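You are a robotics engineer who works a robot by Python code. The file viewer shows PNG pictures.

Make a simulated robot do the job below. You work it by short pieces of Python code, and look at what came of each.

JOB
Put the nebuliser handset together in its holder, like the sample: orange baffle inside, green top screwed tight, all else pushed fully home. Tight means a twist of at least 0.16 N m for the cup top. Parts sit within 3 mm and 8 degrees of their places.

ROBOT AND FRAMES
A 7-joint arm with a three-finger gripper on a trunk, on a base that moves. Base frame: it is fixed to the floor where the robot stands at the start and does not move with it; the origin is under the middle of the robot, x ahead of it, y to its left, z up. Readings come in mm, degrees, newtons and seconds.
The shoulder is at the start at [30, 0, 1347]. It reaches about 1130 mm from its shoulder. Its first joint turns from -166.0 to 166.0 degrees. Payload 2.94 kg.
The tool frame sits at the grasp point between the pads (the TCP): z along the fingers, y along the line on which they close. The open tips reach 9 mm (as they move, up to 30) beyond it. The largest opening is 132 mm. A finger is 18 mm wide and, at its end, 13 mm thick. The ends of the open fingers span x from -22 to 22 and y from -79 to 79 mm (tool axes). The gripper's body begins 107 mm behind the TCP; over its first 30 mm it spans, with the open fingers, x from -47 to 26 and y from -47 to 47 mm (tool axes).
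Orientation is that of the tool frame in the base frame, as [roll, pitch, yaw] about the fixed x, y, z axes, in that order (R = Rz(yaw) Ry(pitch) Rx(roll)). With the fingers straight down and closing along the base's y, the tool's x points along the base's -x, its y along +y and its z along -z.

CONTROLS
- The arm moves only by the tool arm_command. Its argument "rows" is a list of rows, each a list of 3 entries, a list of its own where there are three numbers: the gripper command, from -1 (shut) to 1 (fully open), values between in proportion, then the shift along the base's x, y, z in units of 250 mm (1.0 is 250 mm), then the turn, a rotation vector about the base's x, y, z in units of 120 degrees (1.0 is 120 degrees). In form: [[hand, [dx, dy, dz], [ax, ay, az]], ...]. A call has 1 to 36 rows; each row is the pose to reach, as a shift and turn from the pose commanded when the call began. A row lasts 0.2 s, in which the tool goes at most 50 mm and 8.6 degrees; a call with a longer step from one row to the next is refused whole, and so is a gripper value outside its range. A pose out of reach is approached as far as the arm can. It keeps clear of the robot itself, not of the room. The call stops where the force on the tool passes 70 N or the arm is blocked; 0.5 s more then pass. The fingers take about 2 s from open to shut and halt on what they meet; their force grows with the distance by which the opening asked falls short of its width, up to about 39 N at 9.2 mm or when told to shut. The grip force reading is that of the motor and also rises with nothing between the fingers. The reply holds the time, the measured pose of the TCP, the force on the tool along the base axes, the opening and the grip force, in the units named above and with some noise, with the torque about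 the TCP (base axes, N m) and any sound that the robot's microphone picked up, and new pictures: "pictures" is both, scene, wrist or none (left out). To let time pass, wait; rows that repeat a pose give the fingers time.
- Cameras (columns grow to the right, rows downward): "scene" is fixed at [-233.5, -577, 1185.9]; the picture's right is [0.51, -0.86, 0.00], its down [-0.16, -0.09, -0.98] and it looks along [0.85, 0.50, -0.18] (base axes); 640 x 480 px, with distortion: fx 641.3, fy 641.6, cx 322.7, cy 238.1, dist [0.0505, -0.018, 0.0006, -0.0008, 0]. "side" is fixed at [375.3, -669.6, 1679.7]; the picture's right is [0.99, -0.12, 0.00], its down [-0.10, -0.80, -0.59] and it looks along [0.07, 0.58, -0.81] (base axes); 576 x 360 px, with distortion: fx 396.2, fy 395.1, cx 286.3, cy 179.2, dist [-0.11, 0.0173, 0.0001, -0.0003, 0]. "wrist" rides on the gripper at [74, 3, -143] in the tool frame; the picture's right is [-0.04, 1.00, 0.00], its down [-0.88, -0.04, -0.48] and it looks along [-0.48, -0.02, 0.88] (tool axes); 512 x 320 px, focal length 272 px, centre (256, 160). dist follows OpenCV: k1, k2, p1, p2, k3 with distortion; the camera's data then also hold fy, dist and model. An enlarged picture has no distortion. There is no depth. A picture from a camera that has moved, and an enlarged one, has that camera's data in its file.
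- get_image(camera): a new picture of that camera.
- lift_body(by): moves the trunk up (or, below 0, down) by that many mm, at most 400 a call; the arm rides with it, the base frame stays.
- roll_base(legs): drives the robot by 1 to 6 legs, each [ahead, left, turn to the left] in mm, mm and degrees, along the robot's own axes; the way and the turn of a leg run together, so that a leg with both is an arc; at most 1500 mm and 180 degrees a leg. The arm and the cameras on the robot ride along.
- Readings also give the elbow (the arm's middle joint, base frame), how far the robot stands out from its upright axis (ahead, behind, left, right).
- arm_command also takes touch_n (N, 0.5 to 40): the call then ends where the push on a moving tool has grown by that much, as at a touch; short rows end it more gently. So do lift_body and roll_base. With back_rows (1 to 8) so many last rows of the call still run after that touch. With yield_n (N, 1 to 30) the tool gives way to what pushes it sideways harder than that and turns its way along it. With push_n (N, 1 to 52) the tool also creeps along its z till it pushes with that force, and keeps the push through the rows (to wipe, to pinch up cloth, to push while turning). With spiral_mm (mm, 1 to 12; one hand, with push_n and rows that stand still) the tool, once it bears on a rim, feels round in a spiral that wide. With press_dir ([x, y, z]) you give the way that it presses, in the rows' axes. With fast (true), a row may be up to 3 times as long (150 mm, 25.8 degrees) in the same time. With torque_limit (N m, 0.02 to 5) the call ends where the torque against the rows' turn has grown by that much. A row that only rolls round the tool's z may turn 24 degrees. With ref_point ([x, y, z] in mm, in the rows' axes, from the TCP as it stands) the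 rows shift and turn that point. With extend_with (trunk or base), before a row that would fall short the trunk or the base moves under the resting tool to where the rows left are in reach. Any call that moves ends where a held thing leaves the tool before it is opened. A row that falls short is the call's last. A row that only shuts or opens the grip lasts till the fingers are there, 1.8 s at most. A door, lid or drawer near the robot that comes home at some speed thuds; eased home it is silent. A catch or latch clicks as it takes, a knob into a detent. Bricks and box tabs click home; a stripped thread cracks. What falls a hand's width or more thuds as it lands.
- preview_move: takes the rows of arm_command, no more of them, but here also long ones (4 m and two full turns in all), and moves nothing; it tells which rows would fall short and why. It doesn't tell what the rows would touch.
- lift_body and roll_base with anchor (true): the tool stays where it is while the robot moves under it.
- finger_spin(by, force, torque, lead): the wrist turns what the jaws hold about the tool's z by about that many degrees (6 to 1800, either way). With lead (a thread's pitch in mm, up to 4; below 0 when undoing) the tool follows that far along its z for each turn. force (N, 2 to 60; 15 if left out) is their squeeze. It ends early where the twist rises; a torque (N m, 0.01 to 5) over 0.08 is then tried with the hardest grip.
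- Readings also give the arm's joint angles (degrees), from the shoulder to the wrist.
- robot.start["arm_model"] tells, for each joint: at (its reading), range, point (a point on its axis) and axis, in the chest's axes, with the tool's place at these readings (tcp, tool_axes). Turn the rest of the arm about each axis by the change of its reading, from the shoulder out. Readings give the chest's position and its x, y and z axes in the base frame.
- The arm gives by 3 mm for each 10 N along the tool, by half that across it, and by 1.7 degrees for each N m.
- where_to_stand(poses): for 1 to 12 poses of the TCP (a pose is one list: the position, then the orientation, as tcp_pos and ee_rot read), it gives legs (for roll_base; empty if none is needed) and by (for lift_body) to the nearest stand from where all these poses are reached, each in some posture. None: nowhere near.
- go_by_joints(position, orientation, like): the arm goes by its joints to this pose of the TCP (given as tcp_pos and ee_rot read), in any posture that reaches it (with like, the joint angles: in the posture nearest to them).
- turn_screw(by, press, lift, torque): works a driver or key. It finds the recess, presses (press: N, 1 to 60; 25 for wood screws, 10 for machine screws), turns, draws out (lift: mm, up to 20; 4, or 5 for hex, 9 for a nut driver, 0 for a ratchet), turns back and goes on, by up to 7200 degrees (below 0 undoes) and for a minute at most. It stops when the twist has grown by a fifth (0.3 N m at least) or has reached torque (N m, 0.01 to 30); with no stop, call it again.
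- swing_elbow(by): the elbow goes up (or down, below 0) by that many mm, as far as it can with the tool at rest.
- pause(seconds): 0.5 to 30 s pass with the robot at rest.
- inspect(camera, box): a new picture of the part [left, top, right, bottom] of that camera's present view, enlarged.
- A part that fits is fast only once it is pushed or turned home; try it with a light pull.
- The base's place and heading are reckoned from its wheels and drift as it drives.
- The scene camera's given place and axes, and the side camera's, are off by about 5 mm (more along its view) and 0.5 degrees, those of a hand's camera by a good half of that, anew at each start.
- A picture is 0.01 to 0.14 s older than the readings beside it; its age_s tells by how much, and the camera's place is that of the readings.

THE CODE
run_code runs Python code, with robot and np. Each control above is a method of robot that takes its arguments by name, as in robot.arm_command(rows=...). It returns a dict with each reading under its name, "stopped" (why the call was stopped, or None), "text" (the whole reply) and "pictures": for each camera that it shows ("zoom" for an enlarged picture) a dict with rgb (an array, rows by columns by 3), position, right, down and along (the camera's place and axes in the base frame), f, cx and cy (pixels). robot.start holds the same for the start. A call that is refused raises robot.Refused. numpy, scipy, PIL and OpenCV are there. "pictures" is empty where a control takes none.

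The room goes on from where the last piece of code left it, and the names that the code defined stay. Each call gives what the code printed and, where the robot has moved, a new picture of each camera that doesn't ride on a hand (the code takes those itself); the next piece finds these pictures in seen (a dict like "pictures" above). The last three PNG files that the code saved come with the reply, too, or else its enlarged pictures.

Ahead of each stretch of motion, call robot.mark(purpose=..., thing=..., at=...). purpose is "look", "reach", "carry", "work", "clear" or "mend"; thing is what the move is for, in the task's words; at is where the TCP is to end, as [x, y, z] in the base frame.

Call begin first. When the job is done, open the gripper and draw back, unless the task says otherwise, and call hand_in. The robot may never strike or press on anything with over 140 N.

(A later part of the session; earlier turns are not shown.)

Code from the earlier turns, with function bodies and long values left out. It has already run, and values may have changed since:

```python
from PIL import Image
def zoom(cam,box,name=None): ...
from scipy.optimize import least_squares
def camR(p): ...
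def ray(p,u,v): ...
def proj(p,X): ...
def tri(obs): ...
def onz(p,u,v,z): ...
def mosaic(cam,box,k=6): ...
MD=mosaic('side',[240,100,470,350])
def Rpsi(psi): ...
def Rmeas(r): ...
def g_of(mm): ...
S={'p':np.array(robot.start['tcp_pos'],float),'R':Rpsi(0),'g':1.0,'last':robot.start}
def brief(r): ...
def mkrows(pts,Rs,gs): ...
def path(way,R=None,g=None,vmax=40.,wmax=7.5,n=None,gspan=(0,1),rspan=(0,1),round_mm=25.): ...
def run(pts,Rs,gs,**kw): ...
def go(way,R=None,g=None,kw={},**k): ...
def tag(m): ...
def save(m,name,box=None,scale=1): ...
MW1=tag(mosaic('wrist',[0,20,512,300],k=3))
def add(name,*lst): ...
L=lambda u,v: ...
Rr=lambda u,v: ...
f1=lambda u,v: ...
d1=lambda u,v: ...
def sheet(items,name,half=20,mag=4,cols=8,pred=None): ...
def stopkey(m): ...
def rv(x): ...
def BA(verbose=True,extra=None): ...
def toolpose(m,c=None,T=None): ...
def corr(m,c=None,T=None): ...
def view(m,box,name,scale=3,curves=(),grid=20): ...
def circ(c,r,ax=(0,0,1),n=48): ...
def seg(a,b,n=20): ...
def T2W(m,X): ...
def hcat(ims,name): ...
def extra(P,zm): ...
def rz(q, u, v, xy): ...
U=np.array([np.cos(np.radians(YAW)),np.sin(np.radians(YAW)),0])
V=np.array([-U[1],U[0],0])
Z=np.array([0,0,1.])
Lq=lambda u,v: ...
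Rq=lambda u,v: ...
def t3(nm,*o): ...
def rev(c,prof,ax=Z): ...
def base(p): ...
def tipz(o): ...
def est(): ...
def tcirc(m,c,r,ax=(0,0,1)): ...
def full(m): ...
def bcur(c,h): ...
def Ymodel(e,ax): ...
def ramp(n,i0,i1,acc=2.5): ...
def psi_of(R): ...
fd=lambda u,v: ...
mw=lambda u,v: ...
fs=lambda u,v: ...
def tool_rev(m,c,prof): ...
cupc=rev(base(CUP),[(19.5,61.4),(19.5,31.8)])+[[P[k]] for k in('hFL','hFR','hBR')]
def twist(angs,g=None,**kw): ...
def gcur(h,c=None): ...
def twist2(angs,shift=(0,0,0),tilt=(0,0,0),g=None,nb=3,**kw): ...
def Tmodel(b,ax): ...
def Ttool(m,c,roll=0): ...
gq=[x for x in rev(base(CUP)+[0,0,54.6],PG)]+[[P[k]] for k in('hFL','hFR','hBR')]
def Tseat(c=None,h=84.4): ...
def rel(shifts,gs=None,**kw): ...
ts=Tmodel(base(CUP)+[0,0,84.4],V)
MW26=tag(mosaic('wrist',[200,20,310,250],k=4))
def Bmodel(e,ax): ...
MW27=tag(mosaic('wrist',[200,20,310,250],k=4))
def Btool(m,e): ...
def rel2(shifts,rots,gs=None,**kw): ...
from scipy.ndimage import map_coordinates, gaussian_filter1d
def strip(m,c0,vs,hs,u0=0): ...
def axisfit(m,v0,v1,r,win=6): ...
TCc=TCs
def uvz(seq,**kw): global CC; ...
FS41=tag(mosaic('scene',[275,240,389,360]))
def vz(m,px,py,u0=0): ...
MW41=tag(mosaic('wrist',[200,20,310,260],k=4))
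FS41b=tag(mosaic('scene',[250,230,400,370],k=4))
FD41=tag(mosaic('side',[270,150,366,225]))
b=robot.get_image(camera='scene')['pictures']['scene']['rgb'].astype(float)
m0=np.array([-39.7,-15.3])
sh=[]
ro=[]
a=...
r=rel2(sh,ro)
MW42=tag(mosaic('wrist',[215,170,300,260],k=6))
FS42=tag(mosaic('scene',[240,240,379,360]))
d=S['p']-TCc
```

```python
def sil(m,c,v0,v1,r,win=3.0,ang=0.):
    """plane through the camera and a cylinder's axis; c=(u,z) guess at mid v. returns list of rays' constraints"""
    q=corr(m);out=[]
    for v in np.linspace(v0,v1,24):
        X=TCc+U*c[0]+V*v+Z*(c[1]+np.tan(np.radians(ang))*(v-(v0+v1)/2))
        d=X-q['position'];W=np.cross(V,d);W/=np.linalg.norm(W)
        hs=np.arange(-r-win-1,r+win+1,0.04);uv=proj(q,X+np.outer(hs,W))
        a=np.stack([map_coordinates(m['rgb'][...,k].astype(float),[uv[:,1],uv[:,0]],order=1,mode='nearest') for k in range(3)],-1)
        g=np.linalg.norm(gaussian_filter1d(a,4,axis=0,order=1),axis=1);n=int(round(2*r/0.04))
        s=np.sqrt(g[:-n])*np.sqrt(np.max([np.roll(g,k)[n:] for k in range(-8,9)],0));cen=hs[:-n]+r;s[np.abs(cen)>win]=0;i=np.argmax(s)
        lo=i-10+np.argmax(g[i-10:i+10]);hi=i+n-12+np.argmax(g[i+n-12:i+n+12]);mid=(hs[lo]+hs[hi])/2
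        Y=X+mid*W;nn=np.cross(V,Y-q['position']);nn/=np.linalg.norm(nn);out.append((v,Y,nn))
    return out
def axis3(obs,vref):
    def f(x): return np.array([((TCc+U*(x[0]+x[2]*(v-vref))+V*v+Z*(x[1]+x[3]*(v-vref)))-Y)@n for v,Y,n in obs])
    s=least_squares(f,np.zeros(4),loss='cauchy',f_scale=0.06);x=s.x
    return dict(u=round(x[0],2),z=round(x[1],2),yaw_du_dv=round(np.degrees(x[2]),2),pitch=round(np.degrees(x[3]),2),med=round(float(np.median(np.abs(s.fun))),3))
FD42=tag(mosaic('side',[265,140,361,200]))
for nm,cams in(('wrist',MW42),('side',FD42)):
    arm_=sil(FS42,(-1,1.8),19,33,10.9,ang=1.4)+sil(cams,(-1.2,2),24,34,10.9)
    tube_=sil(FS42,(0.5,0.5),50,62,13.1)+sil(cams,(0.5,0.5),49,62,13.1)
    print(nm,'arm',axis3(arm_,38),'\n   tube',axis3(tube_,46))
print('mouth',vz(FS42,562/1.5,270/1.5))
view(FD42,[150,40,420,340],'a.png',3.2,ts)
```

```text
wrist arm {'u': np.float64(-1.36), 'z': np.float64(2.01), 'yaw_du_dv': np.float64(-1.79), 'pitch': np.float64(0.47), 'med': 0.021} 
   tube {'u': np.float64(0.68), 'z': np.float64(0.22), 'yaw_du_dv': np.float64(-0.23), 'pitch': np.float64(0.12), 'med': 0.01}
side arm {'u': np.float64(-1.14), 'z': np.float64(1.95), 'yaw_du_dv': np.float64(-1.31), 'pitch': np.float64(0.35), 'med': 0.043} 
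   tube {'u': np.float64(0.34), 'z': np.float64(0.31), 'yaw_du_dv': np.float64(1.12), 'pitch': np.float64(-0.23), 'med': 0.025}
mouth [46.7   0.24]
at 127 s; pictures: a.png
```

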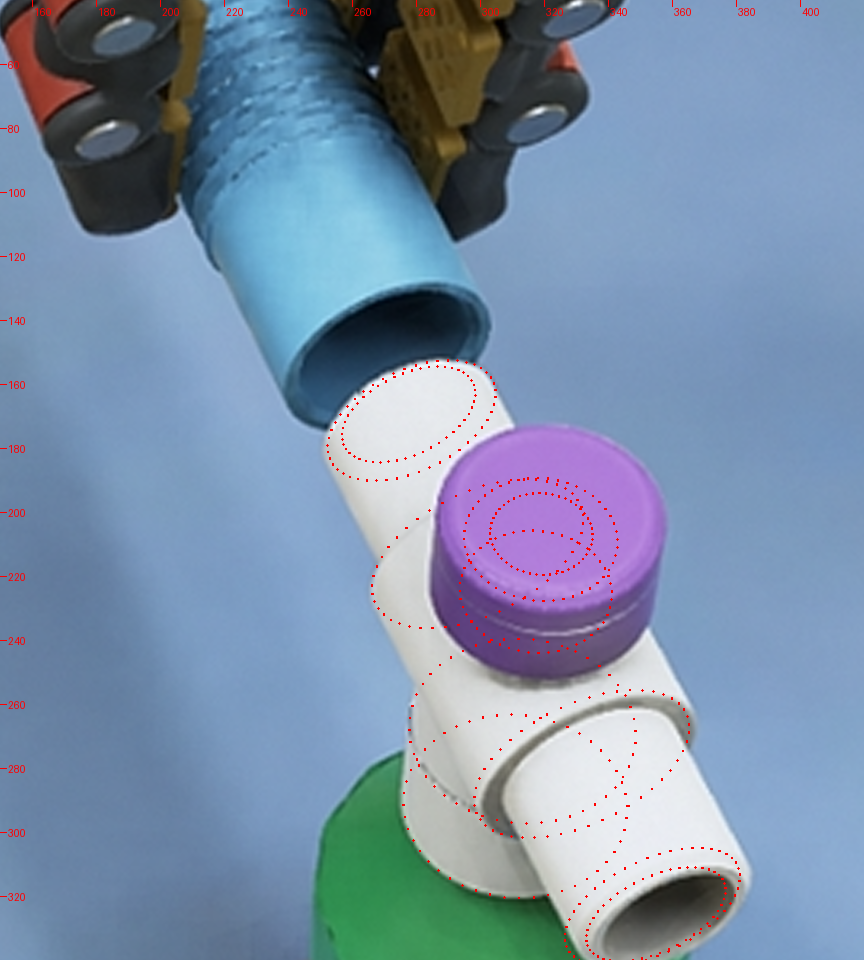

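```python
robot.mark(purpose='work',thing='blue tube',at=list(TCc+54*V+[0,0,20]))
r=rel([-0.9*U+0.7*Z-2.5*V,-1.8*U+1.3*Z-5.5*V,-1.8*U+1.3*Z-7.2*V])
def look(vm,tube=(0,1),arm=(-1.2,1.9)):
    w=est()
    a=tag(mosaic('wrist',[215,170,300,260],k=6));b=tag(mosaic('scene',[255,245,362,325]))
    A=axis3(sil(b,arm,19,32,10.9,ang=1)+sil(a,arm,22,31,10.9),38);B=axis3(sil(b,tube,vm+4,vm+16,13.1)+sil(a,tube,vm+3,vm+16,13.1),vm)
    print('arm',{k:float(v) for k,v in A.items()},'\ntube',{k:float(v) for k,v in B.items()})
    hcat([view(a,full(a),None,1.4,grid=100),view(b,[150,40,520,300],None,3,grid=50)],'a.png');return a,b
MW43,FS43=look(40)
```

```text
{'time': 128.2, 'tcp_pos': [483.0, -94.9, 998.3], 'ee_rot': [-179.8, -12.7, 102.5], 'wrist_force': [-0.3, 0.5, -0.1], 'wrist_torque': [0.0, 0.01, 0.01], 'opening': 25.8, 'grasp_force': 39.1, 'stopped': None}
[]
est [483.18 -95.99 997.75] tilt(x,y) [12.24  2.9 ] psi -77.42
arm {'u': -1.74, 'z': 2.1, 'yaw_du_dv': -2.01, 'pitch': 0.88, 'med': 0.022} 
tube {'u': -1.47, 'z': 1.89, 'yaw_du_dv': -0.38, 'pitch': 0.21, 'med': 0.012}
at 128 s; pictures: scene, side, a.png
```

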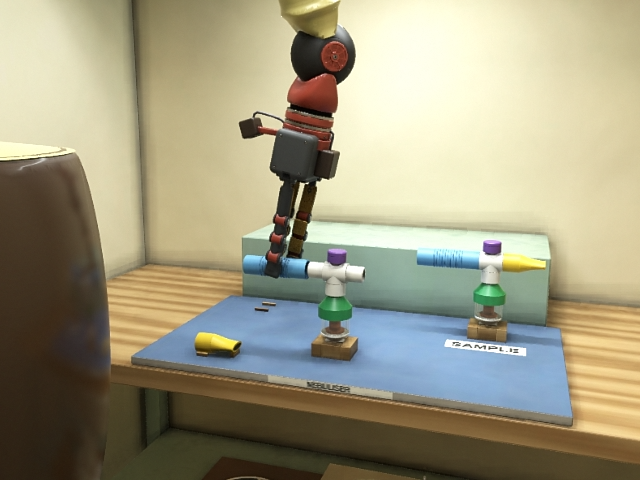

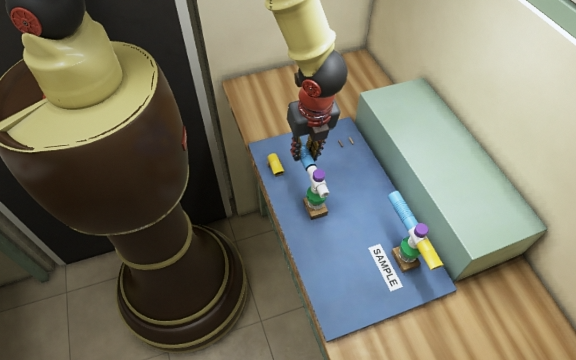

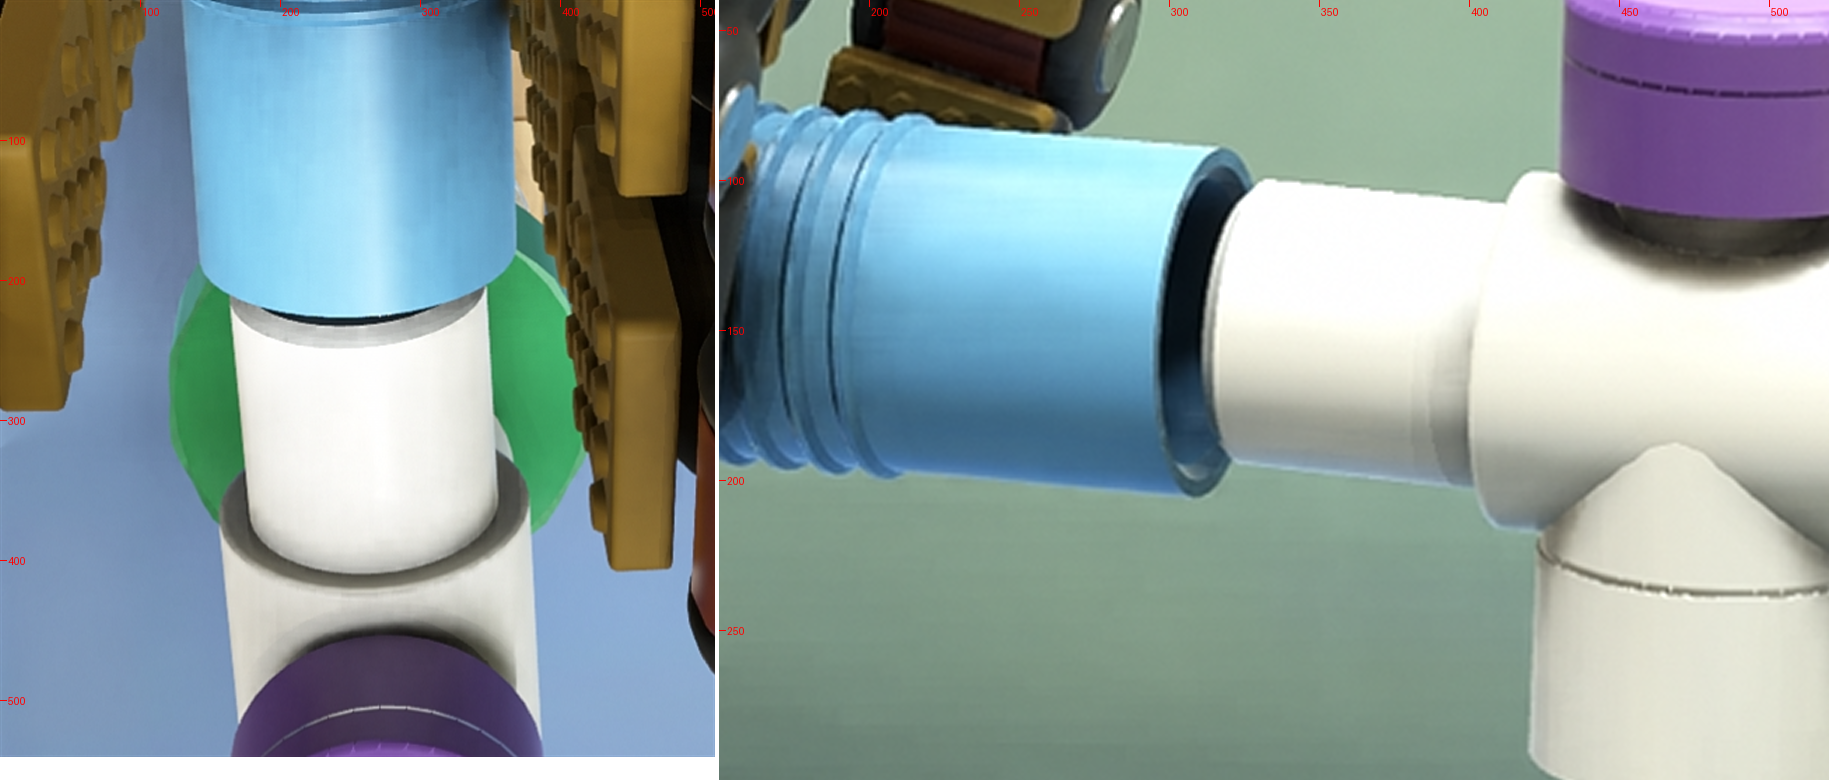

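```python
M0=-37.7*V-19.5*Z
CM=np.array([-1.5,40.3,1.9,0.])
def mouth(seq,**kw):
    global CM
    def tcp(c): return U*c[0]+V*c[1]+Z*c[2]-rv(U*c[3]).apply(M0)
    r=rel2([tcp(c)-tcp(CM) for c in seq],[U*(c[3]-CM[3]) for c in seq],**kw);CM=np.array(seq[-1],float);return r
r=mouth([[-1.7,38.5,1.9,0],[-1.7,36.5,1.9,0],[-1.7,34.5,1.9,0],[-1.6,32,1.8,0],[-1.4,29,1.6,0],[-1.1,26,1.3,0],[-0.8,23,1.0,0],[-0.5,20,0.7,0],[-0.3,17.5,0.4,0],[-0.3,15.5,0.3,0]],touch_n=3)
w=est()
FS44=tag(mosaic('scene',[265,240,379,360]))
view(FS44,[0,0,680,700],'a.png',1.5,cupc+ts,grid=50)
print(axisfit(FS44,-34,-21,10.9),axisfit(FS44,20,35,13.1))
```

```text
{'time': 130.5, 'tcp_pos': [488.5, -112.2, 996.9], 'ee_rot': [-179.8, -12.6, 102.5], 'wrist_force': [-0.9, 0.5, 1.9], 'wrist_torque': [-0.05, 0.02, -0.03], 'opening': 25.8, 'grasp_force': 39.2, 'stopped': "stopped in row 9: the force on the tool changed by as much as was asked; the commanded pose now lies on the row's line, as far along as the tool got"}
["stopped in row 9: the force on the tool changed by as much as was asked; the commanded pose now lies on the row's line, as far along as the tool got"]
est [ 488.18 -113.15  997.13] tilt(x,y) [12.16  2.93] psi -77.37
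(np.float64(1.49), np.float64(0.95), np.float64(0.02)) (np.float64(-0.39), np.float64(2.13), np.float64(0.1))
at 130 s; pictures: scene, side, a.png
```

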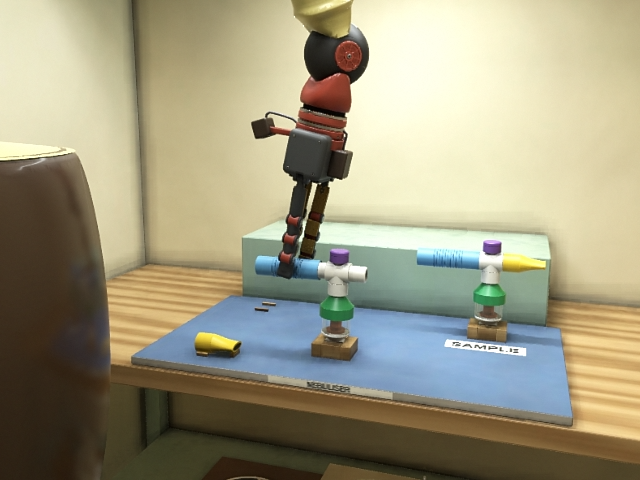

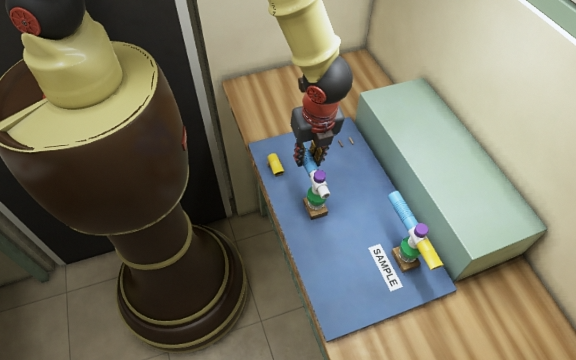

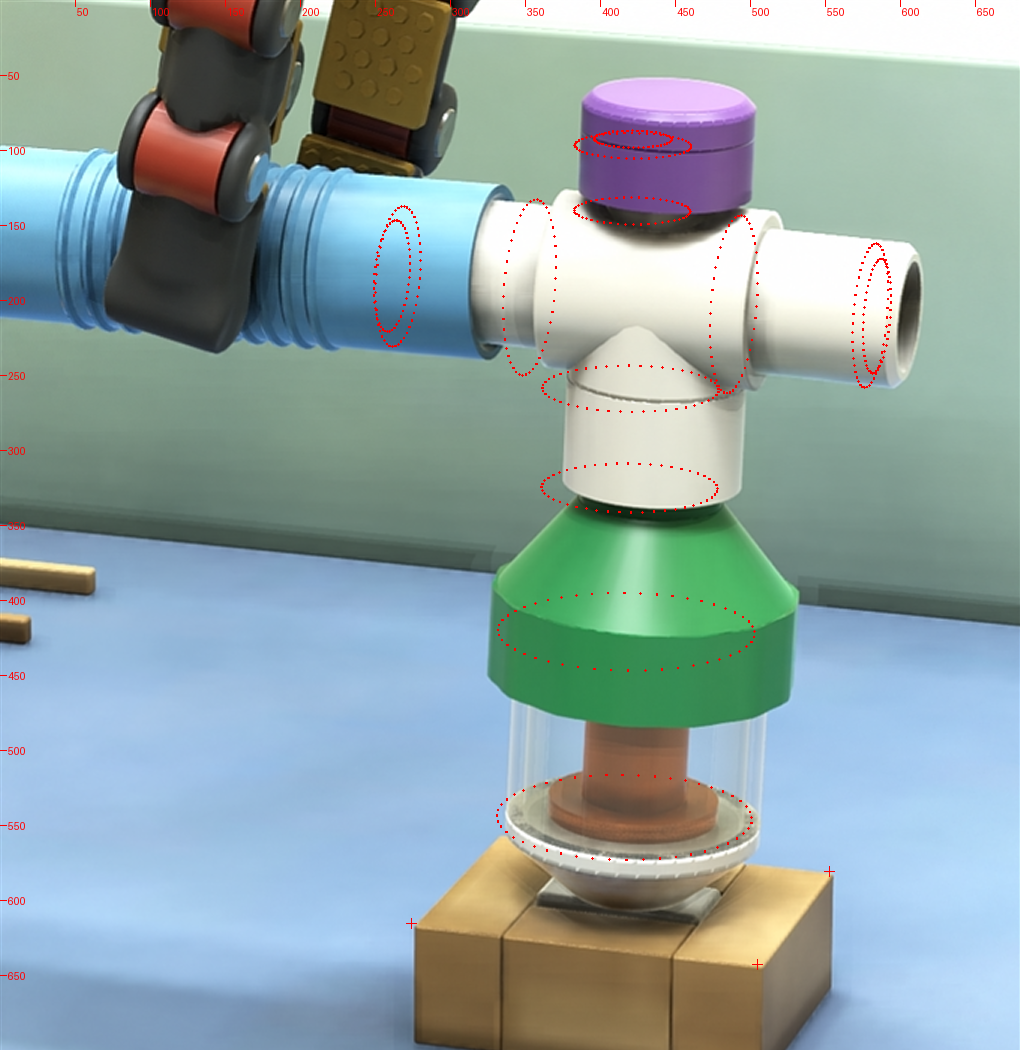

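```python
CM=np.array([-0.3,22.3,1.0,0.])
r=mouth([[-0.3,20,1.6,0.4],[-0.3,17,1.9,0.8],[-0.3,14,1.9,1.2],[-0.3,11,1.8,1.6],[-0.3,8,1.6,2.0],[-0.3,5.5,1.4,2.5],[-0.3,3,1.2,3.0]],touch_n=18)
def state(dv):
    w=est();b=tag(mosaic('scene',[275,240,389,360]))
    view(b,[0,0,640,700],'a.png',1.5,cupc,grid=50)
    r=S['last'];F=np.array(r['wrist_force']);T=np.array(r['wrist_torque'])
    print('T',[float(x) for x in axisfit(b,dv-34,dv-21,10.9)],'tube',[float(x) for x in axisfit(b,dv+20,dv+35,13.1)],'F uvz',round(F@U,1),round(F@V,1),F[2],'Tu',round(T@U,2));return b
FS45=state(-9)
```

```text
{'time': 132.8, 'tcp_pos': [491.2, -126.5, 1002.4], 'ee_rot': [-179.4, -16.0, 102.8], 'wrist_force': [-2.3, 7.1, 4.6], 'wrist_torque': [0.01, 0.04, -0.06], 'opening': 25.8, 'grasp_force': 38.3, 'stopped': "stopped in row 7: the force on the tool changed by as much as was asked; the commanded pose now lies on the row's line, as far along as the tool got"}
["stopped in row 7: the force on the tool changed by as much as was asked; the commanded pose now lies on the row's line, as far along as the tool got"]
est [ 490.32 -126.84 1001.86] tilt(x,y) [15.24  4.04] psi -77.02
T [19.21, -1.58, 1.02] tube [3.2, 5.3, 0.03] F uvz -0.7 7.4 4.6 Tu 0.02
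at 133 s; pictures: scene, side, a.png
```

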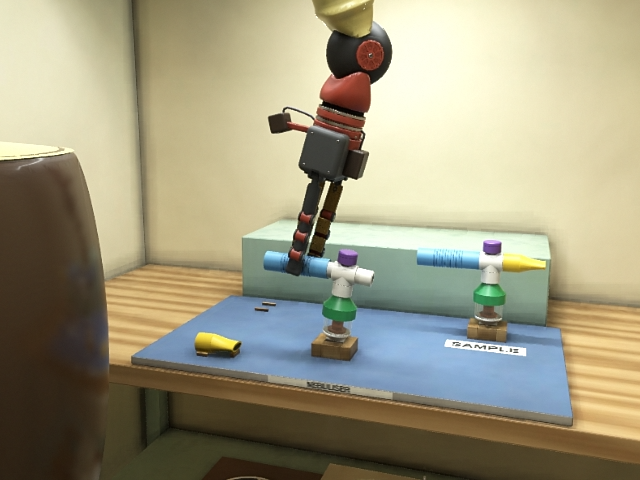

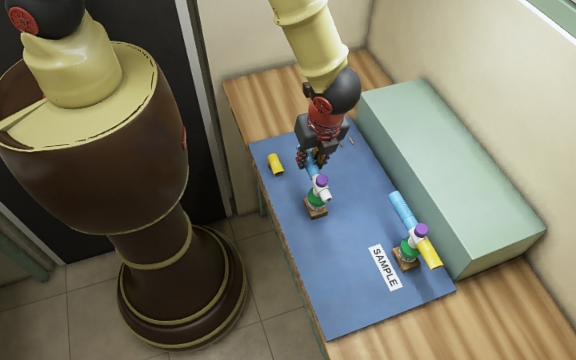

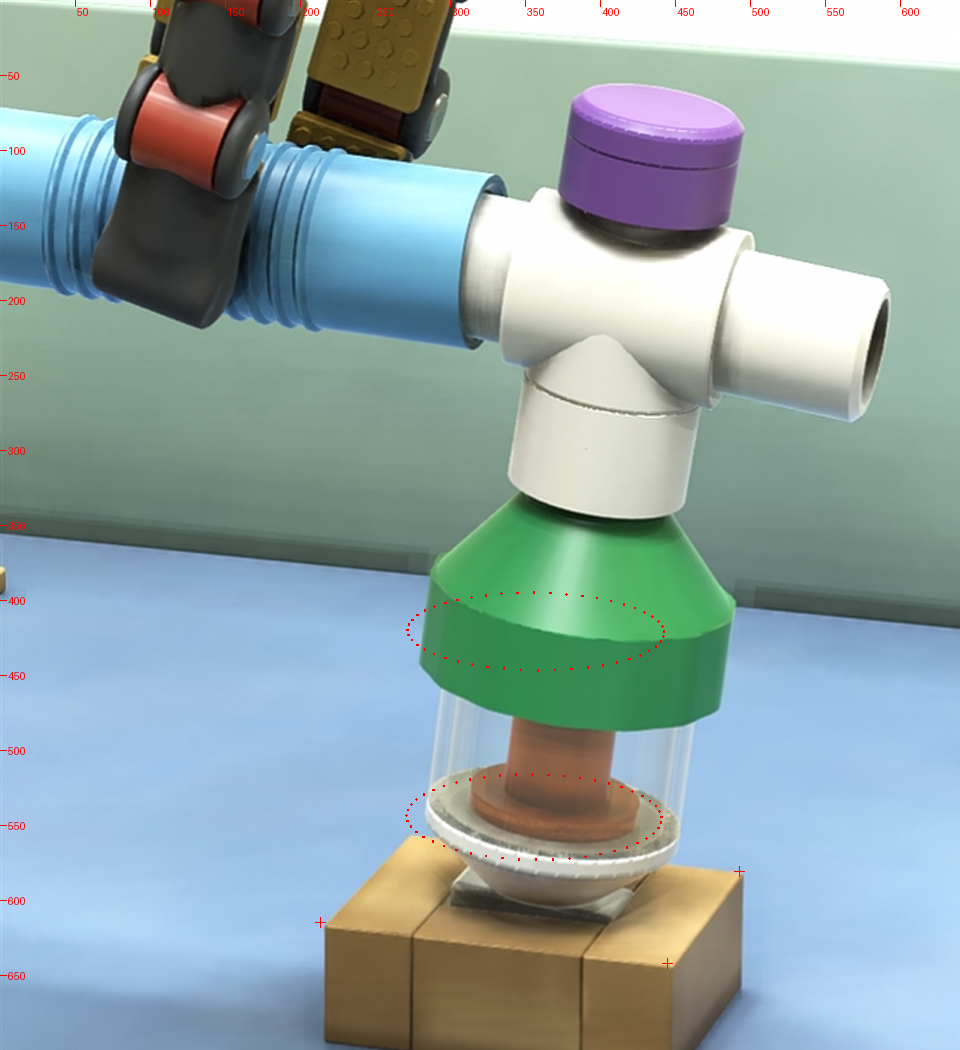

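```python
CM=np.array([-0.3,7.5,3.8,3.0])
r=mouth([[-0.3,8,4.1,4.2],[-0.3,8.3,4.4,5.4],[-0.3,8.3,4.5,6.4],[-0.3,8.3,4.5,6.4]])
FS46=state(-8)
```

```text
{'time': 133.9, 'tcp_pos': [491.8, -128.8, 1001.7], 'ee_rot': [-180.0, -18.6, 103.0], 'wrist_force': [-0.8, 1.4, -0.6], 'wrist_torque': [0.07, -0.04, 0.05], 'opening': 25.8, 'grasp_force': 38.6, 'stopped': None}
[]
est [ 491.96 -129.24 1001.92] tilt(x,y) [17.9   4.06] psi -77.05
T [5.26, -1.01, 0.02] tube [5.92, 3.99, 0.02] F uvz -0.5 1.5 -0.6 Tu 0.06
at 134 s; pictures: scene, side, a.png
```

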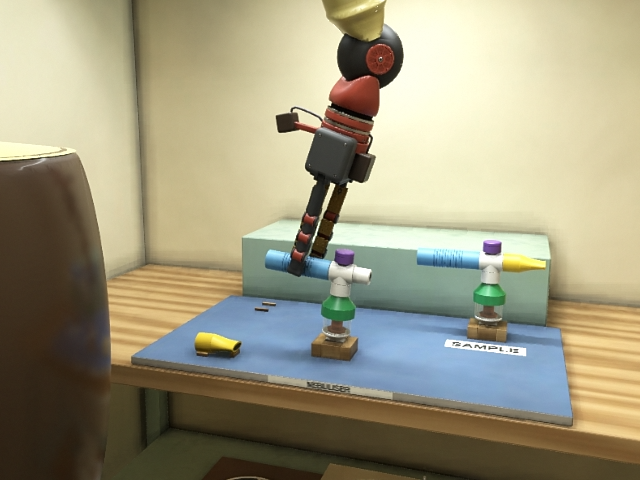

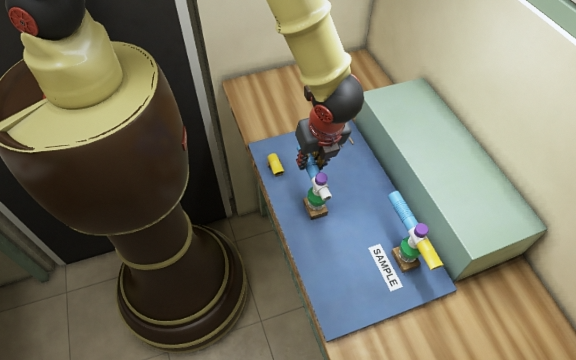

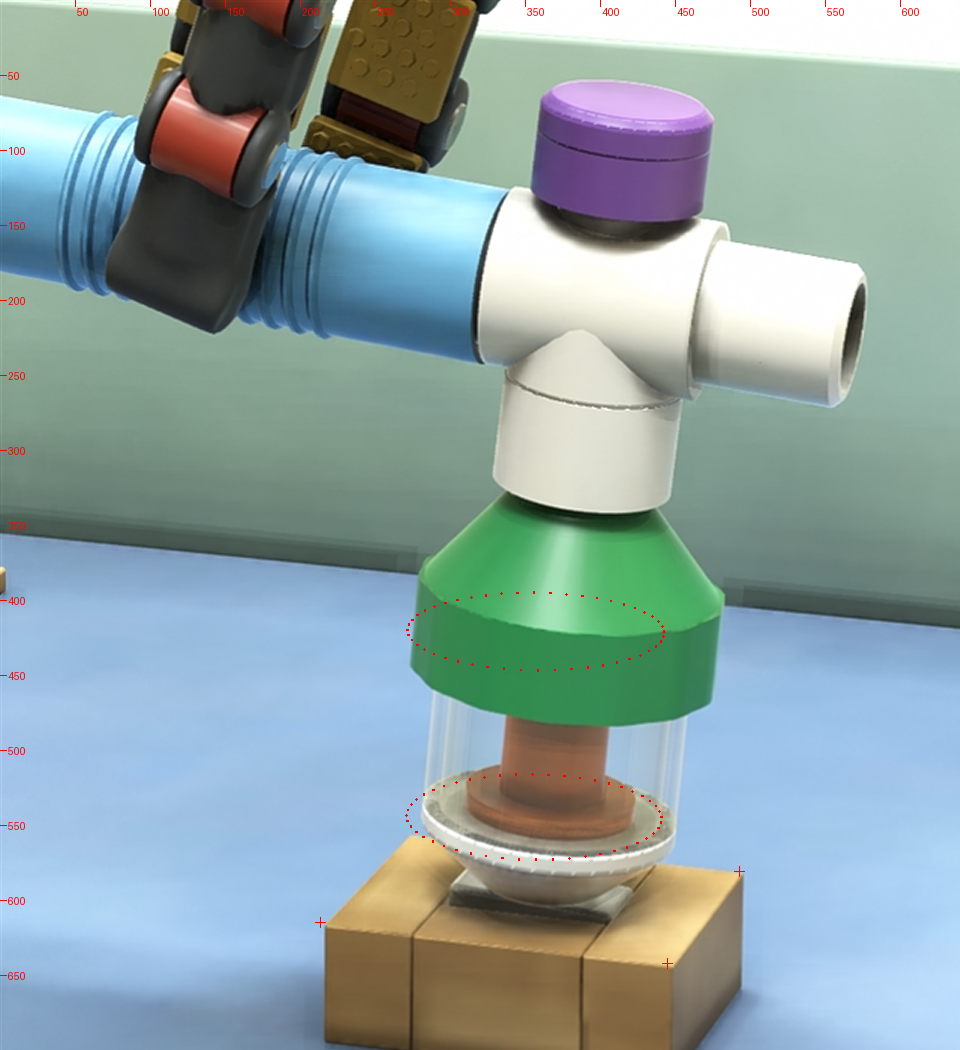

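```python
r=mouth([[-0.3,6.8,4.5,6.8],[-0.3,5,4.5,7.4],[-0.3,3.2,4.5,8.0],[-0.3,1.5,4.4,8.4],[-0.3,1.5,4.4,8.4]])
FS47=state(-13)
```

```text
{'time': 135.0, 'tcp_pos': [493.4, -134.0, 1003.8], 'ee_rot': [-179.8, -20.8, 103.1], 'wrist_force': [-0.6, 7.3, 3.7], 'wrist_torque': [0.08, -0.03, 0.1], 'opening': 25.8, 'grasp_force': 38.8, 'stopped': None}
[]
est [ 492.81 -134.52 1003.41] tilt(x,y) [19.84  4.81] psi -76.81
T [7.76, -2.71, 0.02] tube [8.06, 4.59, 0.03] F uvz 1.0 7.3 3.7 Tu 0.07
at 135 s; pictures: scene, side, a.png
```

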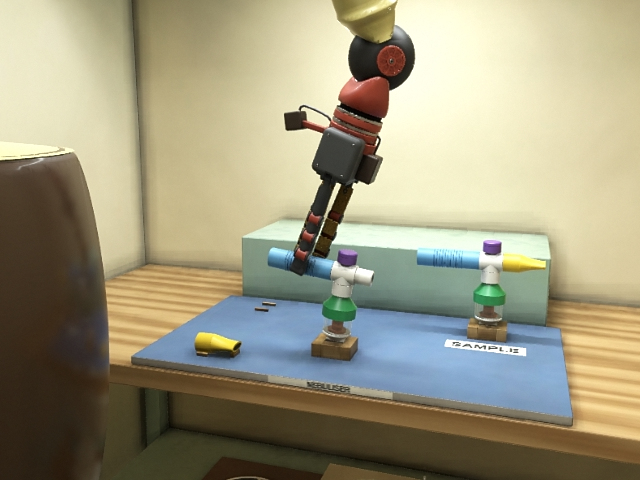

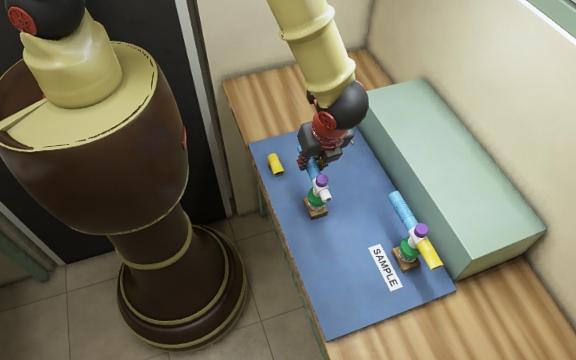

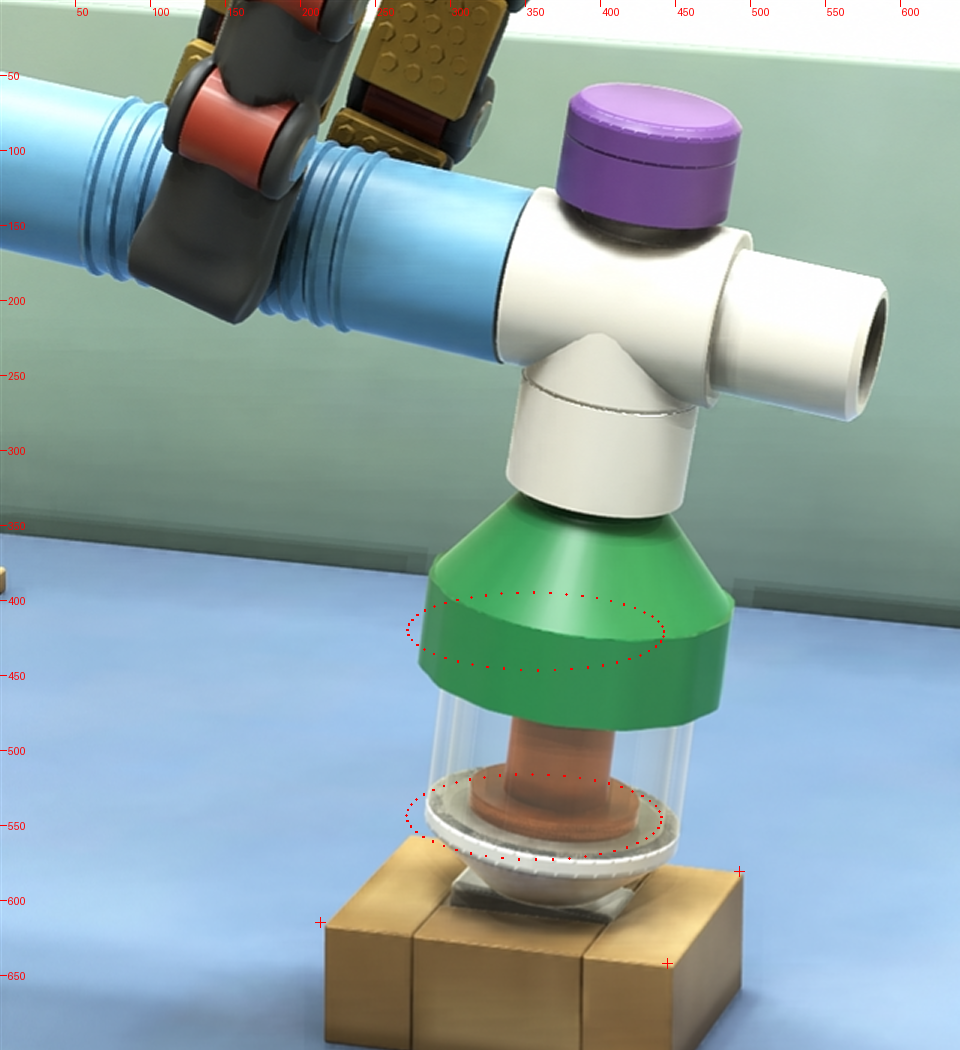

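```python
r=mouth([[-0.5,0,4.3,8.7],[-0.6,-1.7,4.2,9.0],[-0.7,-3.4,4.1,9.2],[-0.7,-5,4.0,9.4],[-0.7,-5,4.0,9.4]])
FS48=state(-16)
```

```text
{'time': 136.0, 'tcp_pos': [493.0, -136.5, 1004.4], 'ee_rot': [-179.8, -22.1, 103.3], 'wrist_force': [-2.5, 13.9, 7.6], 'wrist_torque': [0.29, 0.05, 0.12], 'opening': 25.8, 'grasp_force': 38.9, 'stopped': None}
[]
est [ 492.62 -137.22 1004.68] tilt(x,y) [20.99  5.06] psi -76.69
T [9.51, -3.95, 0.02] tube [18.31, 4.04, 0.46] F uvz 0.6 14.1 7.6 Tu 0.29
at 136 s; pictures: scene, side, a.png
```

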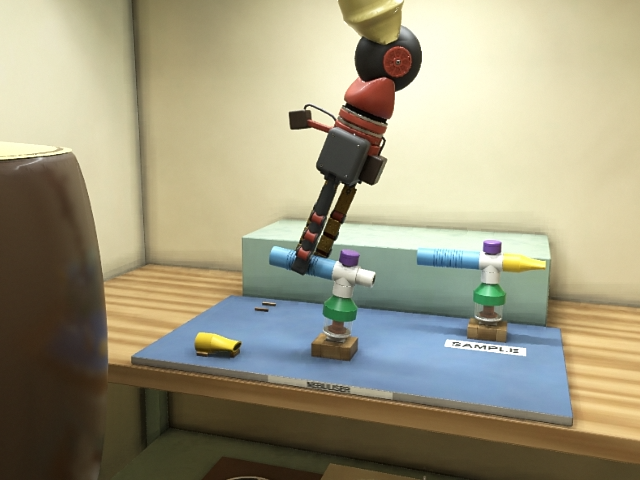

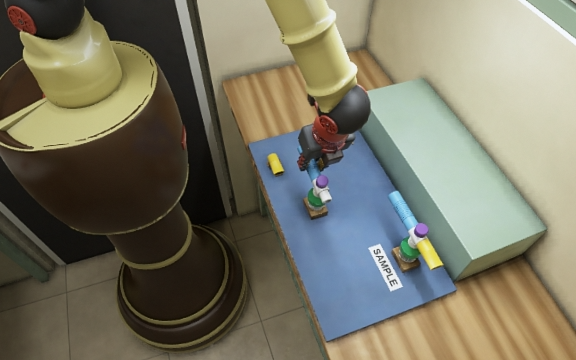

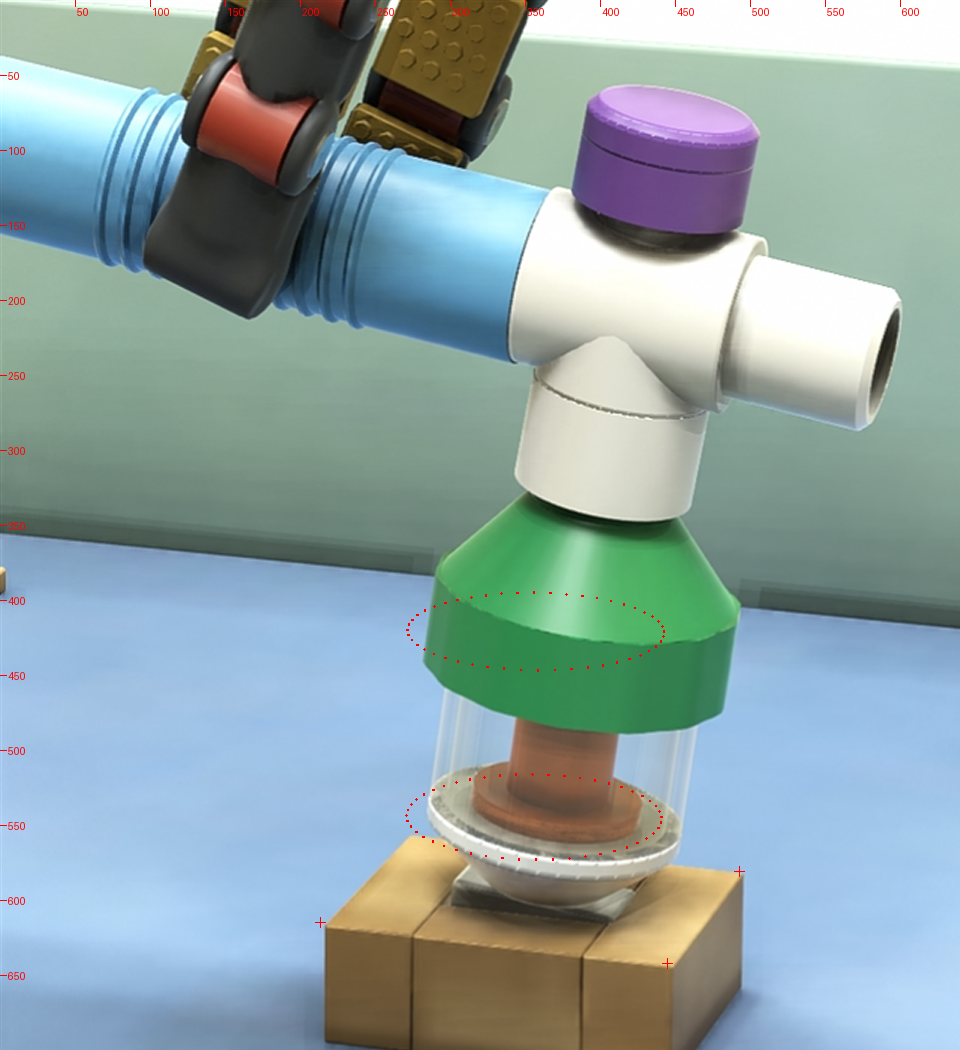

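```python
r=mouth([[-0.8,-6.6,4.0,9.7],[-0.9,-8.2,3.9,10.0],[-1,-9.8,3.9,10.3],[-1,-11.4,3.8,10.6],[-1,-11.4,3.8,10.6]])
FS49=state(-18.5)
```

```text
{'time': 137.1, 'tcp_pos': [493.2, -140.6, 1005.9], 'ee_rot': [-180.0, -24.0, 103.1], 'wrist_force': [-3.9, 24.1, 11.7], 'wrist_torque': [0.65, 0.07, 0.19], 'opening': 25.8, 'grasp_force': 38.3, 'stopped': None}
[]
est [ 492.05 -141.71 1005.97] tilt(x,y) [22.69  5.33] psi -76.9
T [10.71, -5.41, 0.04] tube [10.16, 3.55, 0.09] F uvz 1.4 24.4 11.7 Tu 0.65
at 137 s; pictures: scene, side, a.png
```

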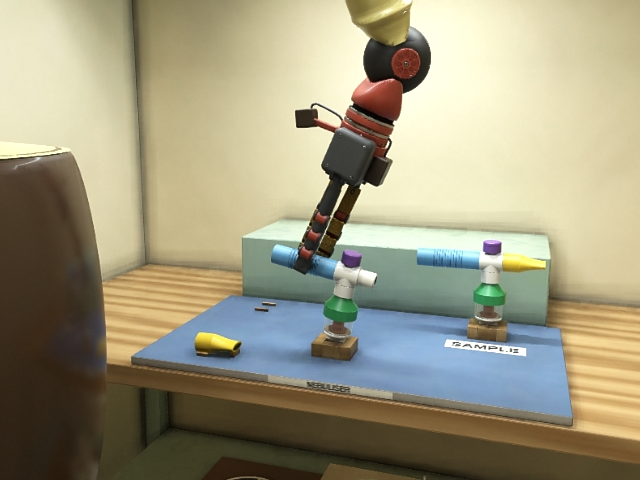

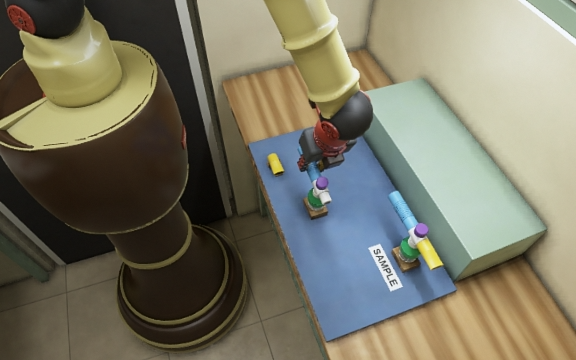

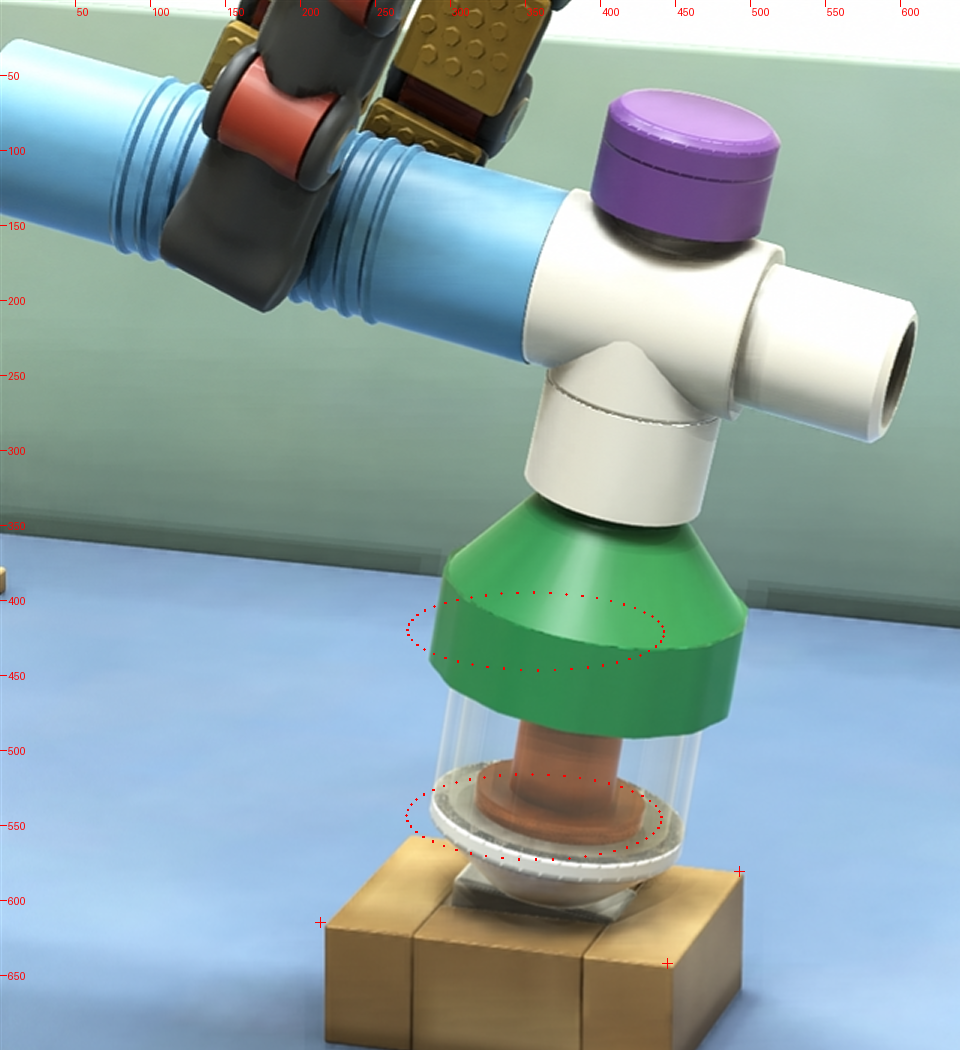

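```python
r=mouth([[-0.8,-8,3.9,10.0],[-0.6,-3,4.1,9.1],[-0.3,2,4.3,8.2],[-0.3,6,4.2,6.6],[-0.3,10,3.5,4.6],[-0.3,14,2.6,2.4],[-0.3,17.5,1.8,0.5],[-0.3,20.5,1.3,-1.2],[-0.3,23,1.0,-2.6],[-0.3,23,1.0,-2.6],[-0.3,23,1.0,-2.6]])
w=est()
FS50=tag(mosaic('scene',[255,240,379,360]))
view(FS50,[0,0,680,700],'a.png',1.5,cupc+ts,grid=50)
print(axisfit(FS50,3-34,3-21,10.9),axisfit(FS50,26,40,13.1))
```

```text
{'time': 139.4, 'tcp_pos': [487.9, -111.1, 993.6], 'ee_rot': [-179.8, -9.8, 102.6], 'wrist_force': [0.0, 0.5, 1.1], 'wrist_torque': [-0.04, 0.0, 0.0], 'opening': 25.8, 'grasp_force': 38.9, 'stopped': None}
['mean force: [0.24, 0.37, 1.55]']
est [ 487.89 -111.74  993.69] tilt(x,y) [9.47 2.27] psi -77.29
(np.float64(-1.97), np.float64(1.23), np.float64(0.02)) (np.float64(-2.8), np.float64(-0.81), np.float64(0.03))
at 139 s; pictures: scene, side, a.png
```

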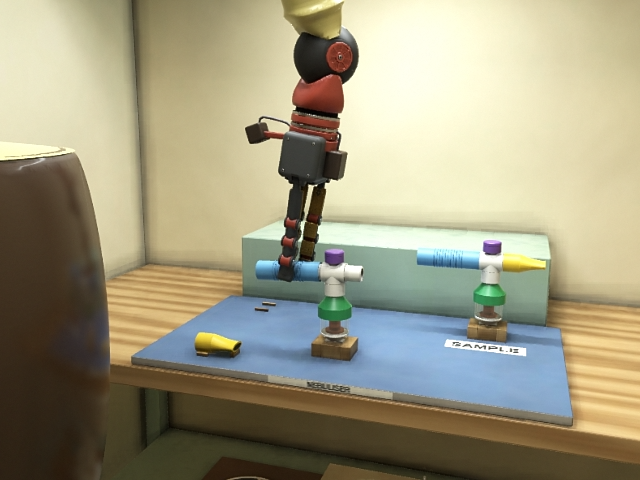

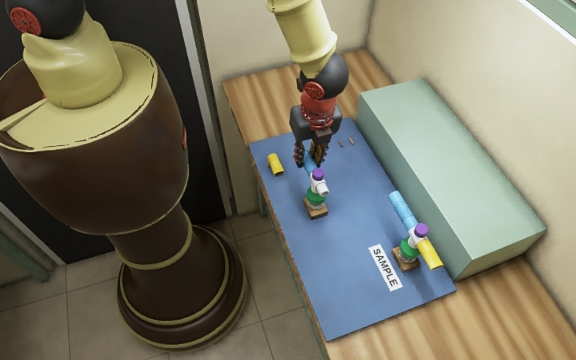

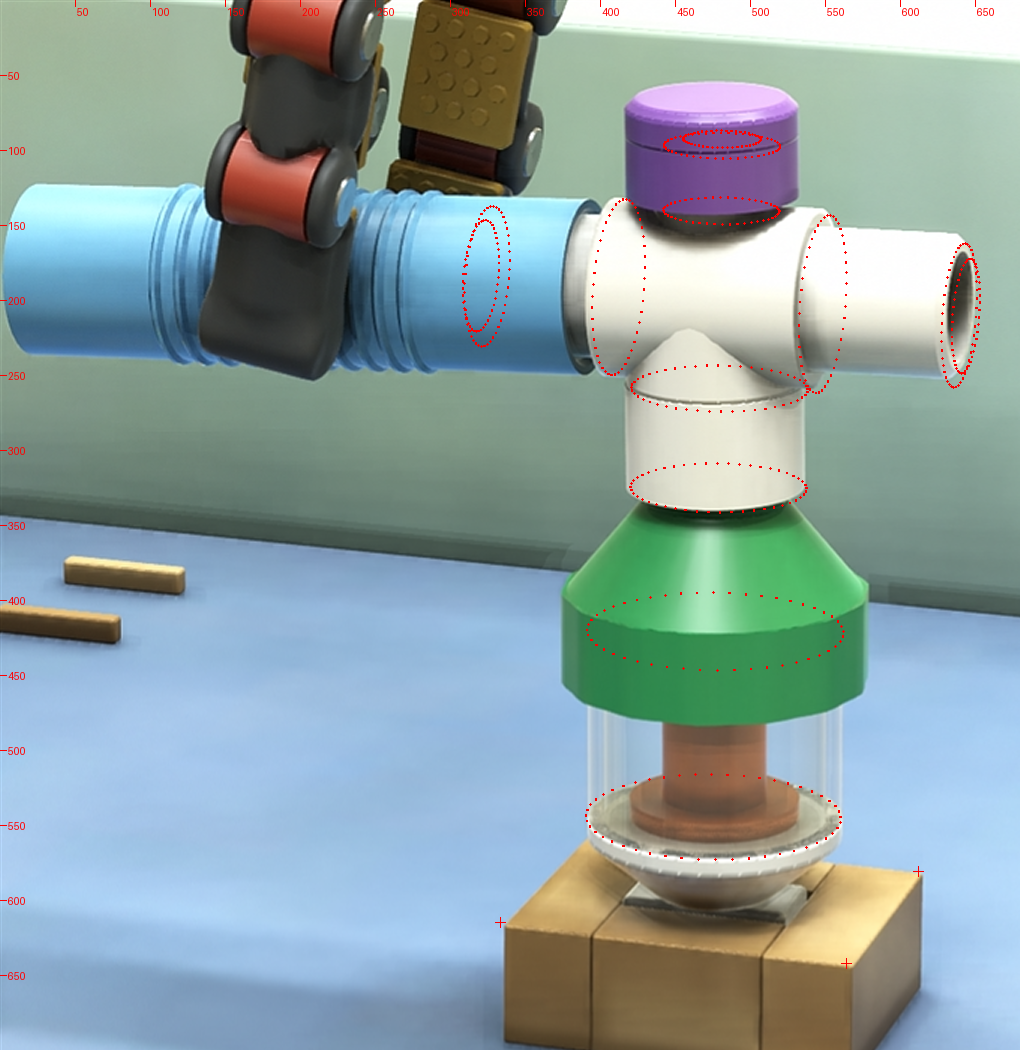

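```python
wf=tag(mosaic('wrist',[0,0,512,320],k=2));view(wf,full(wf),'a.png',1.3,grid=100)
ims=[view(MW27,[100,155,310,235],None,4),view(MW26,[125,135,305,200],None,4.6)]
ims2=[view(MW1,[680,600,740,680],None,7),view(MW1,[1085,465,1145,535],None,7),view(MD,[630,275,705,340],None,7)]
hcat(ims,'b.png');hcat(ims2,'c.png')
```

```text
at 139 s; pictures: a.png, b.png, c.png
```

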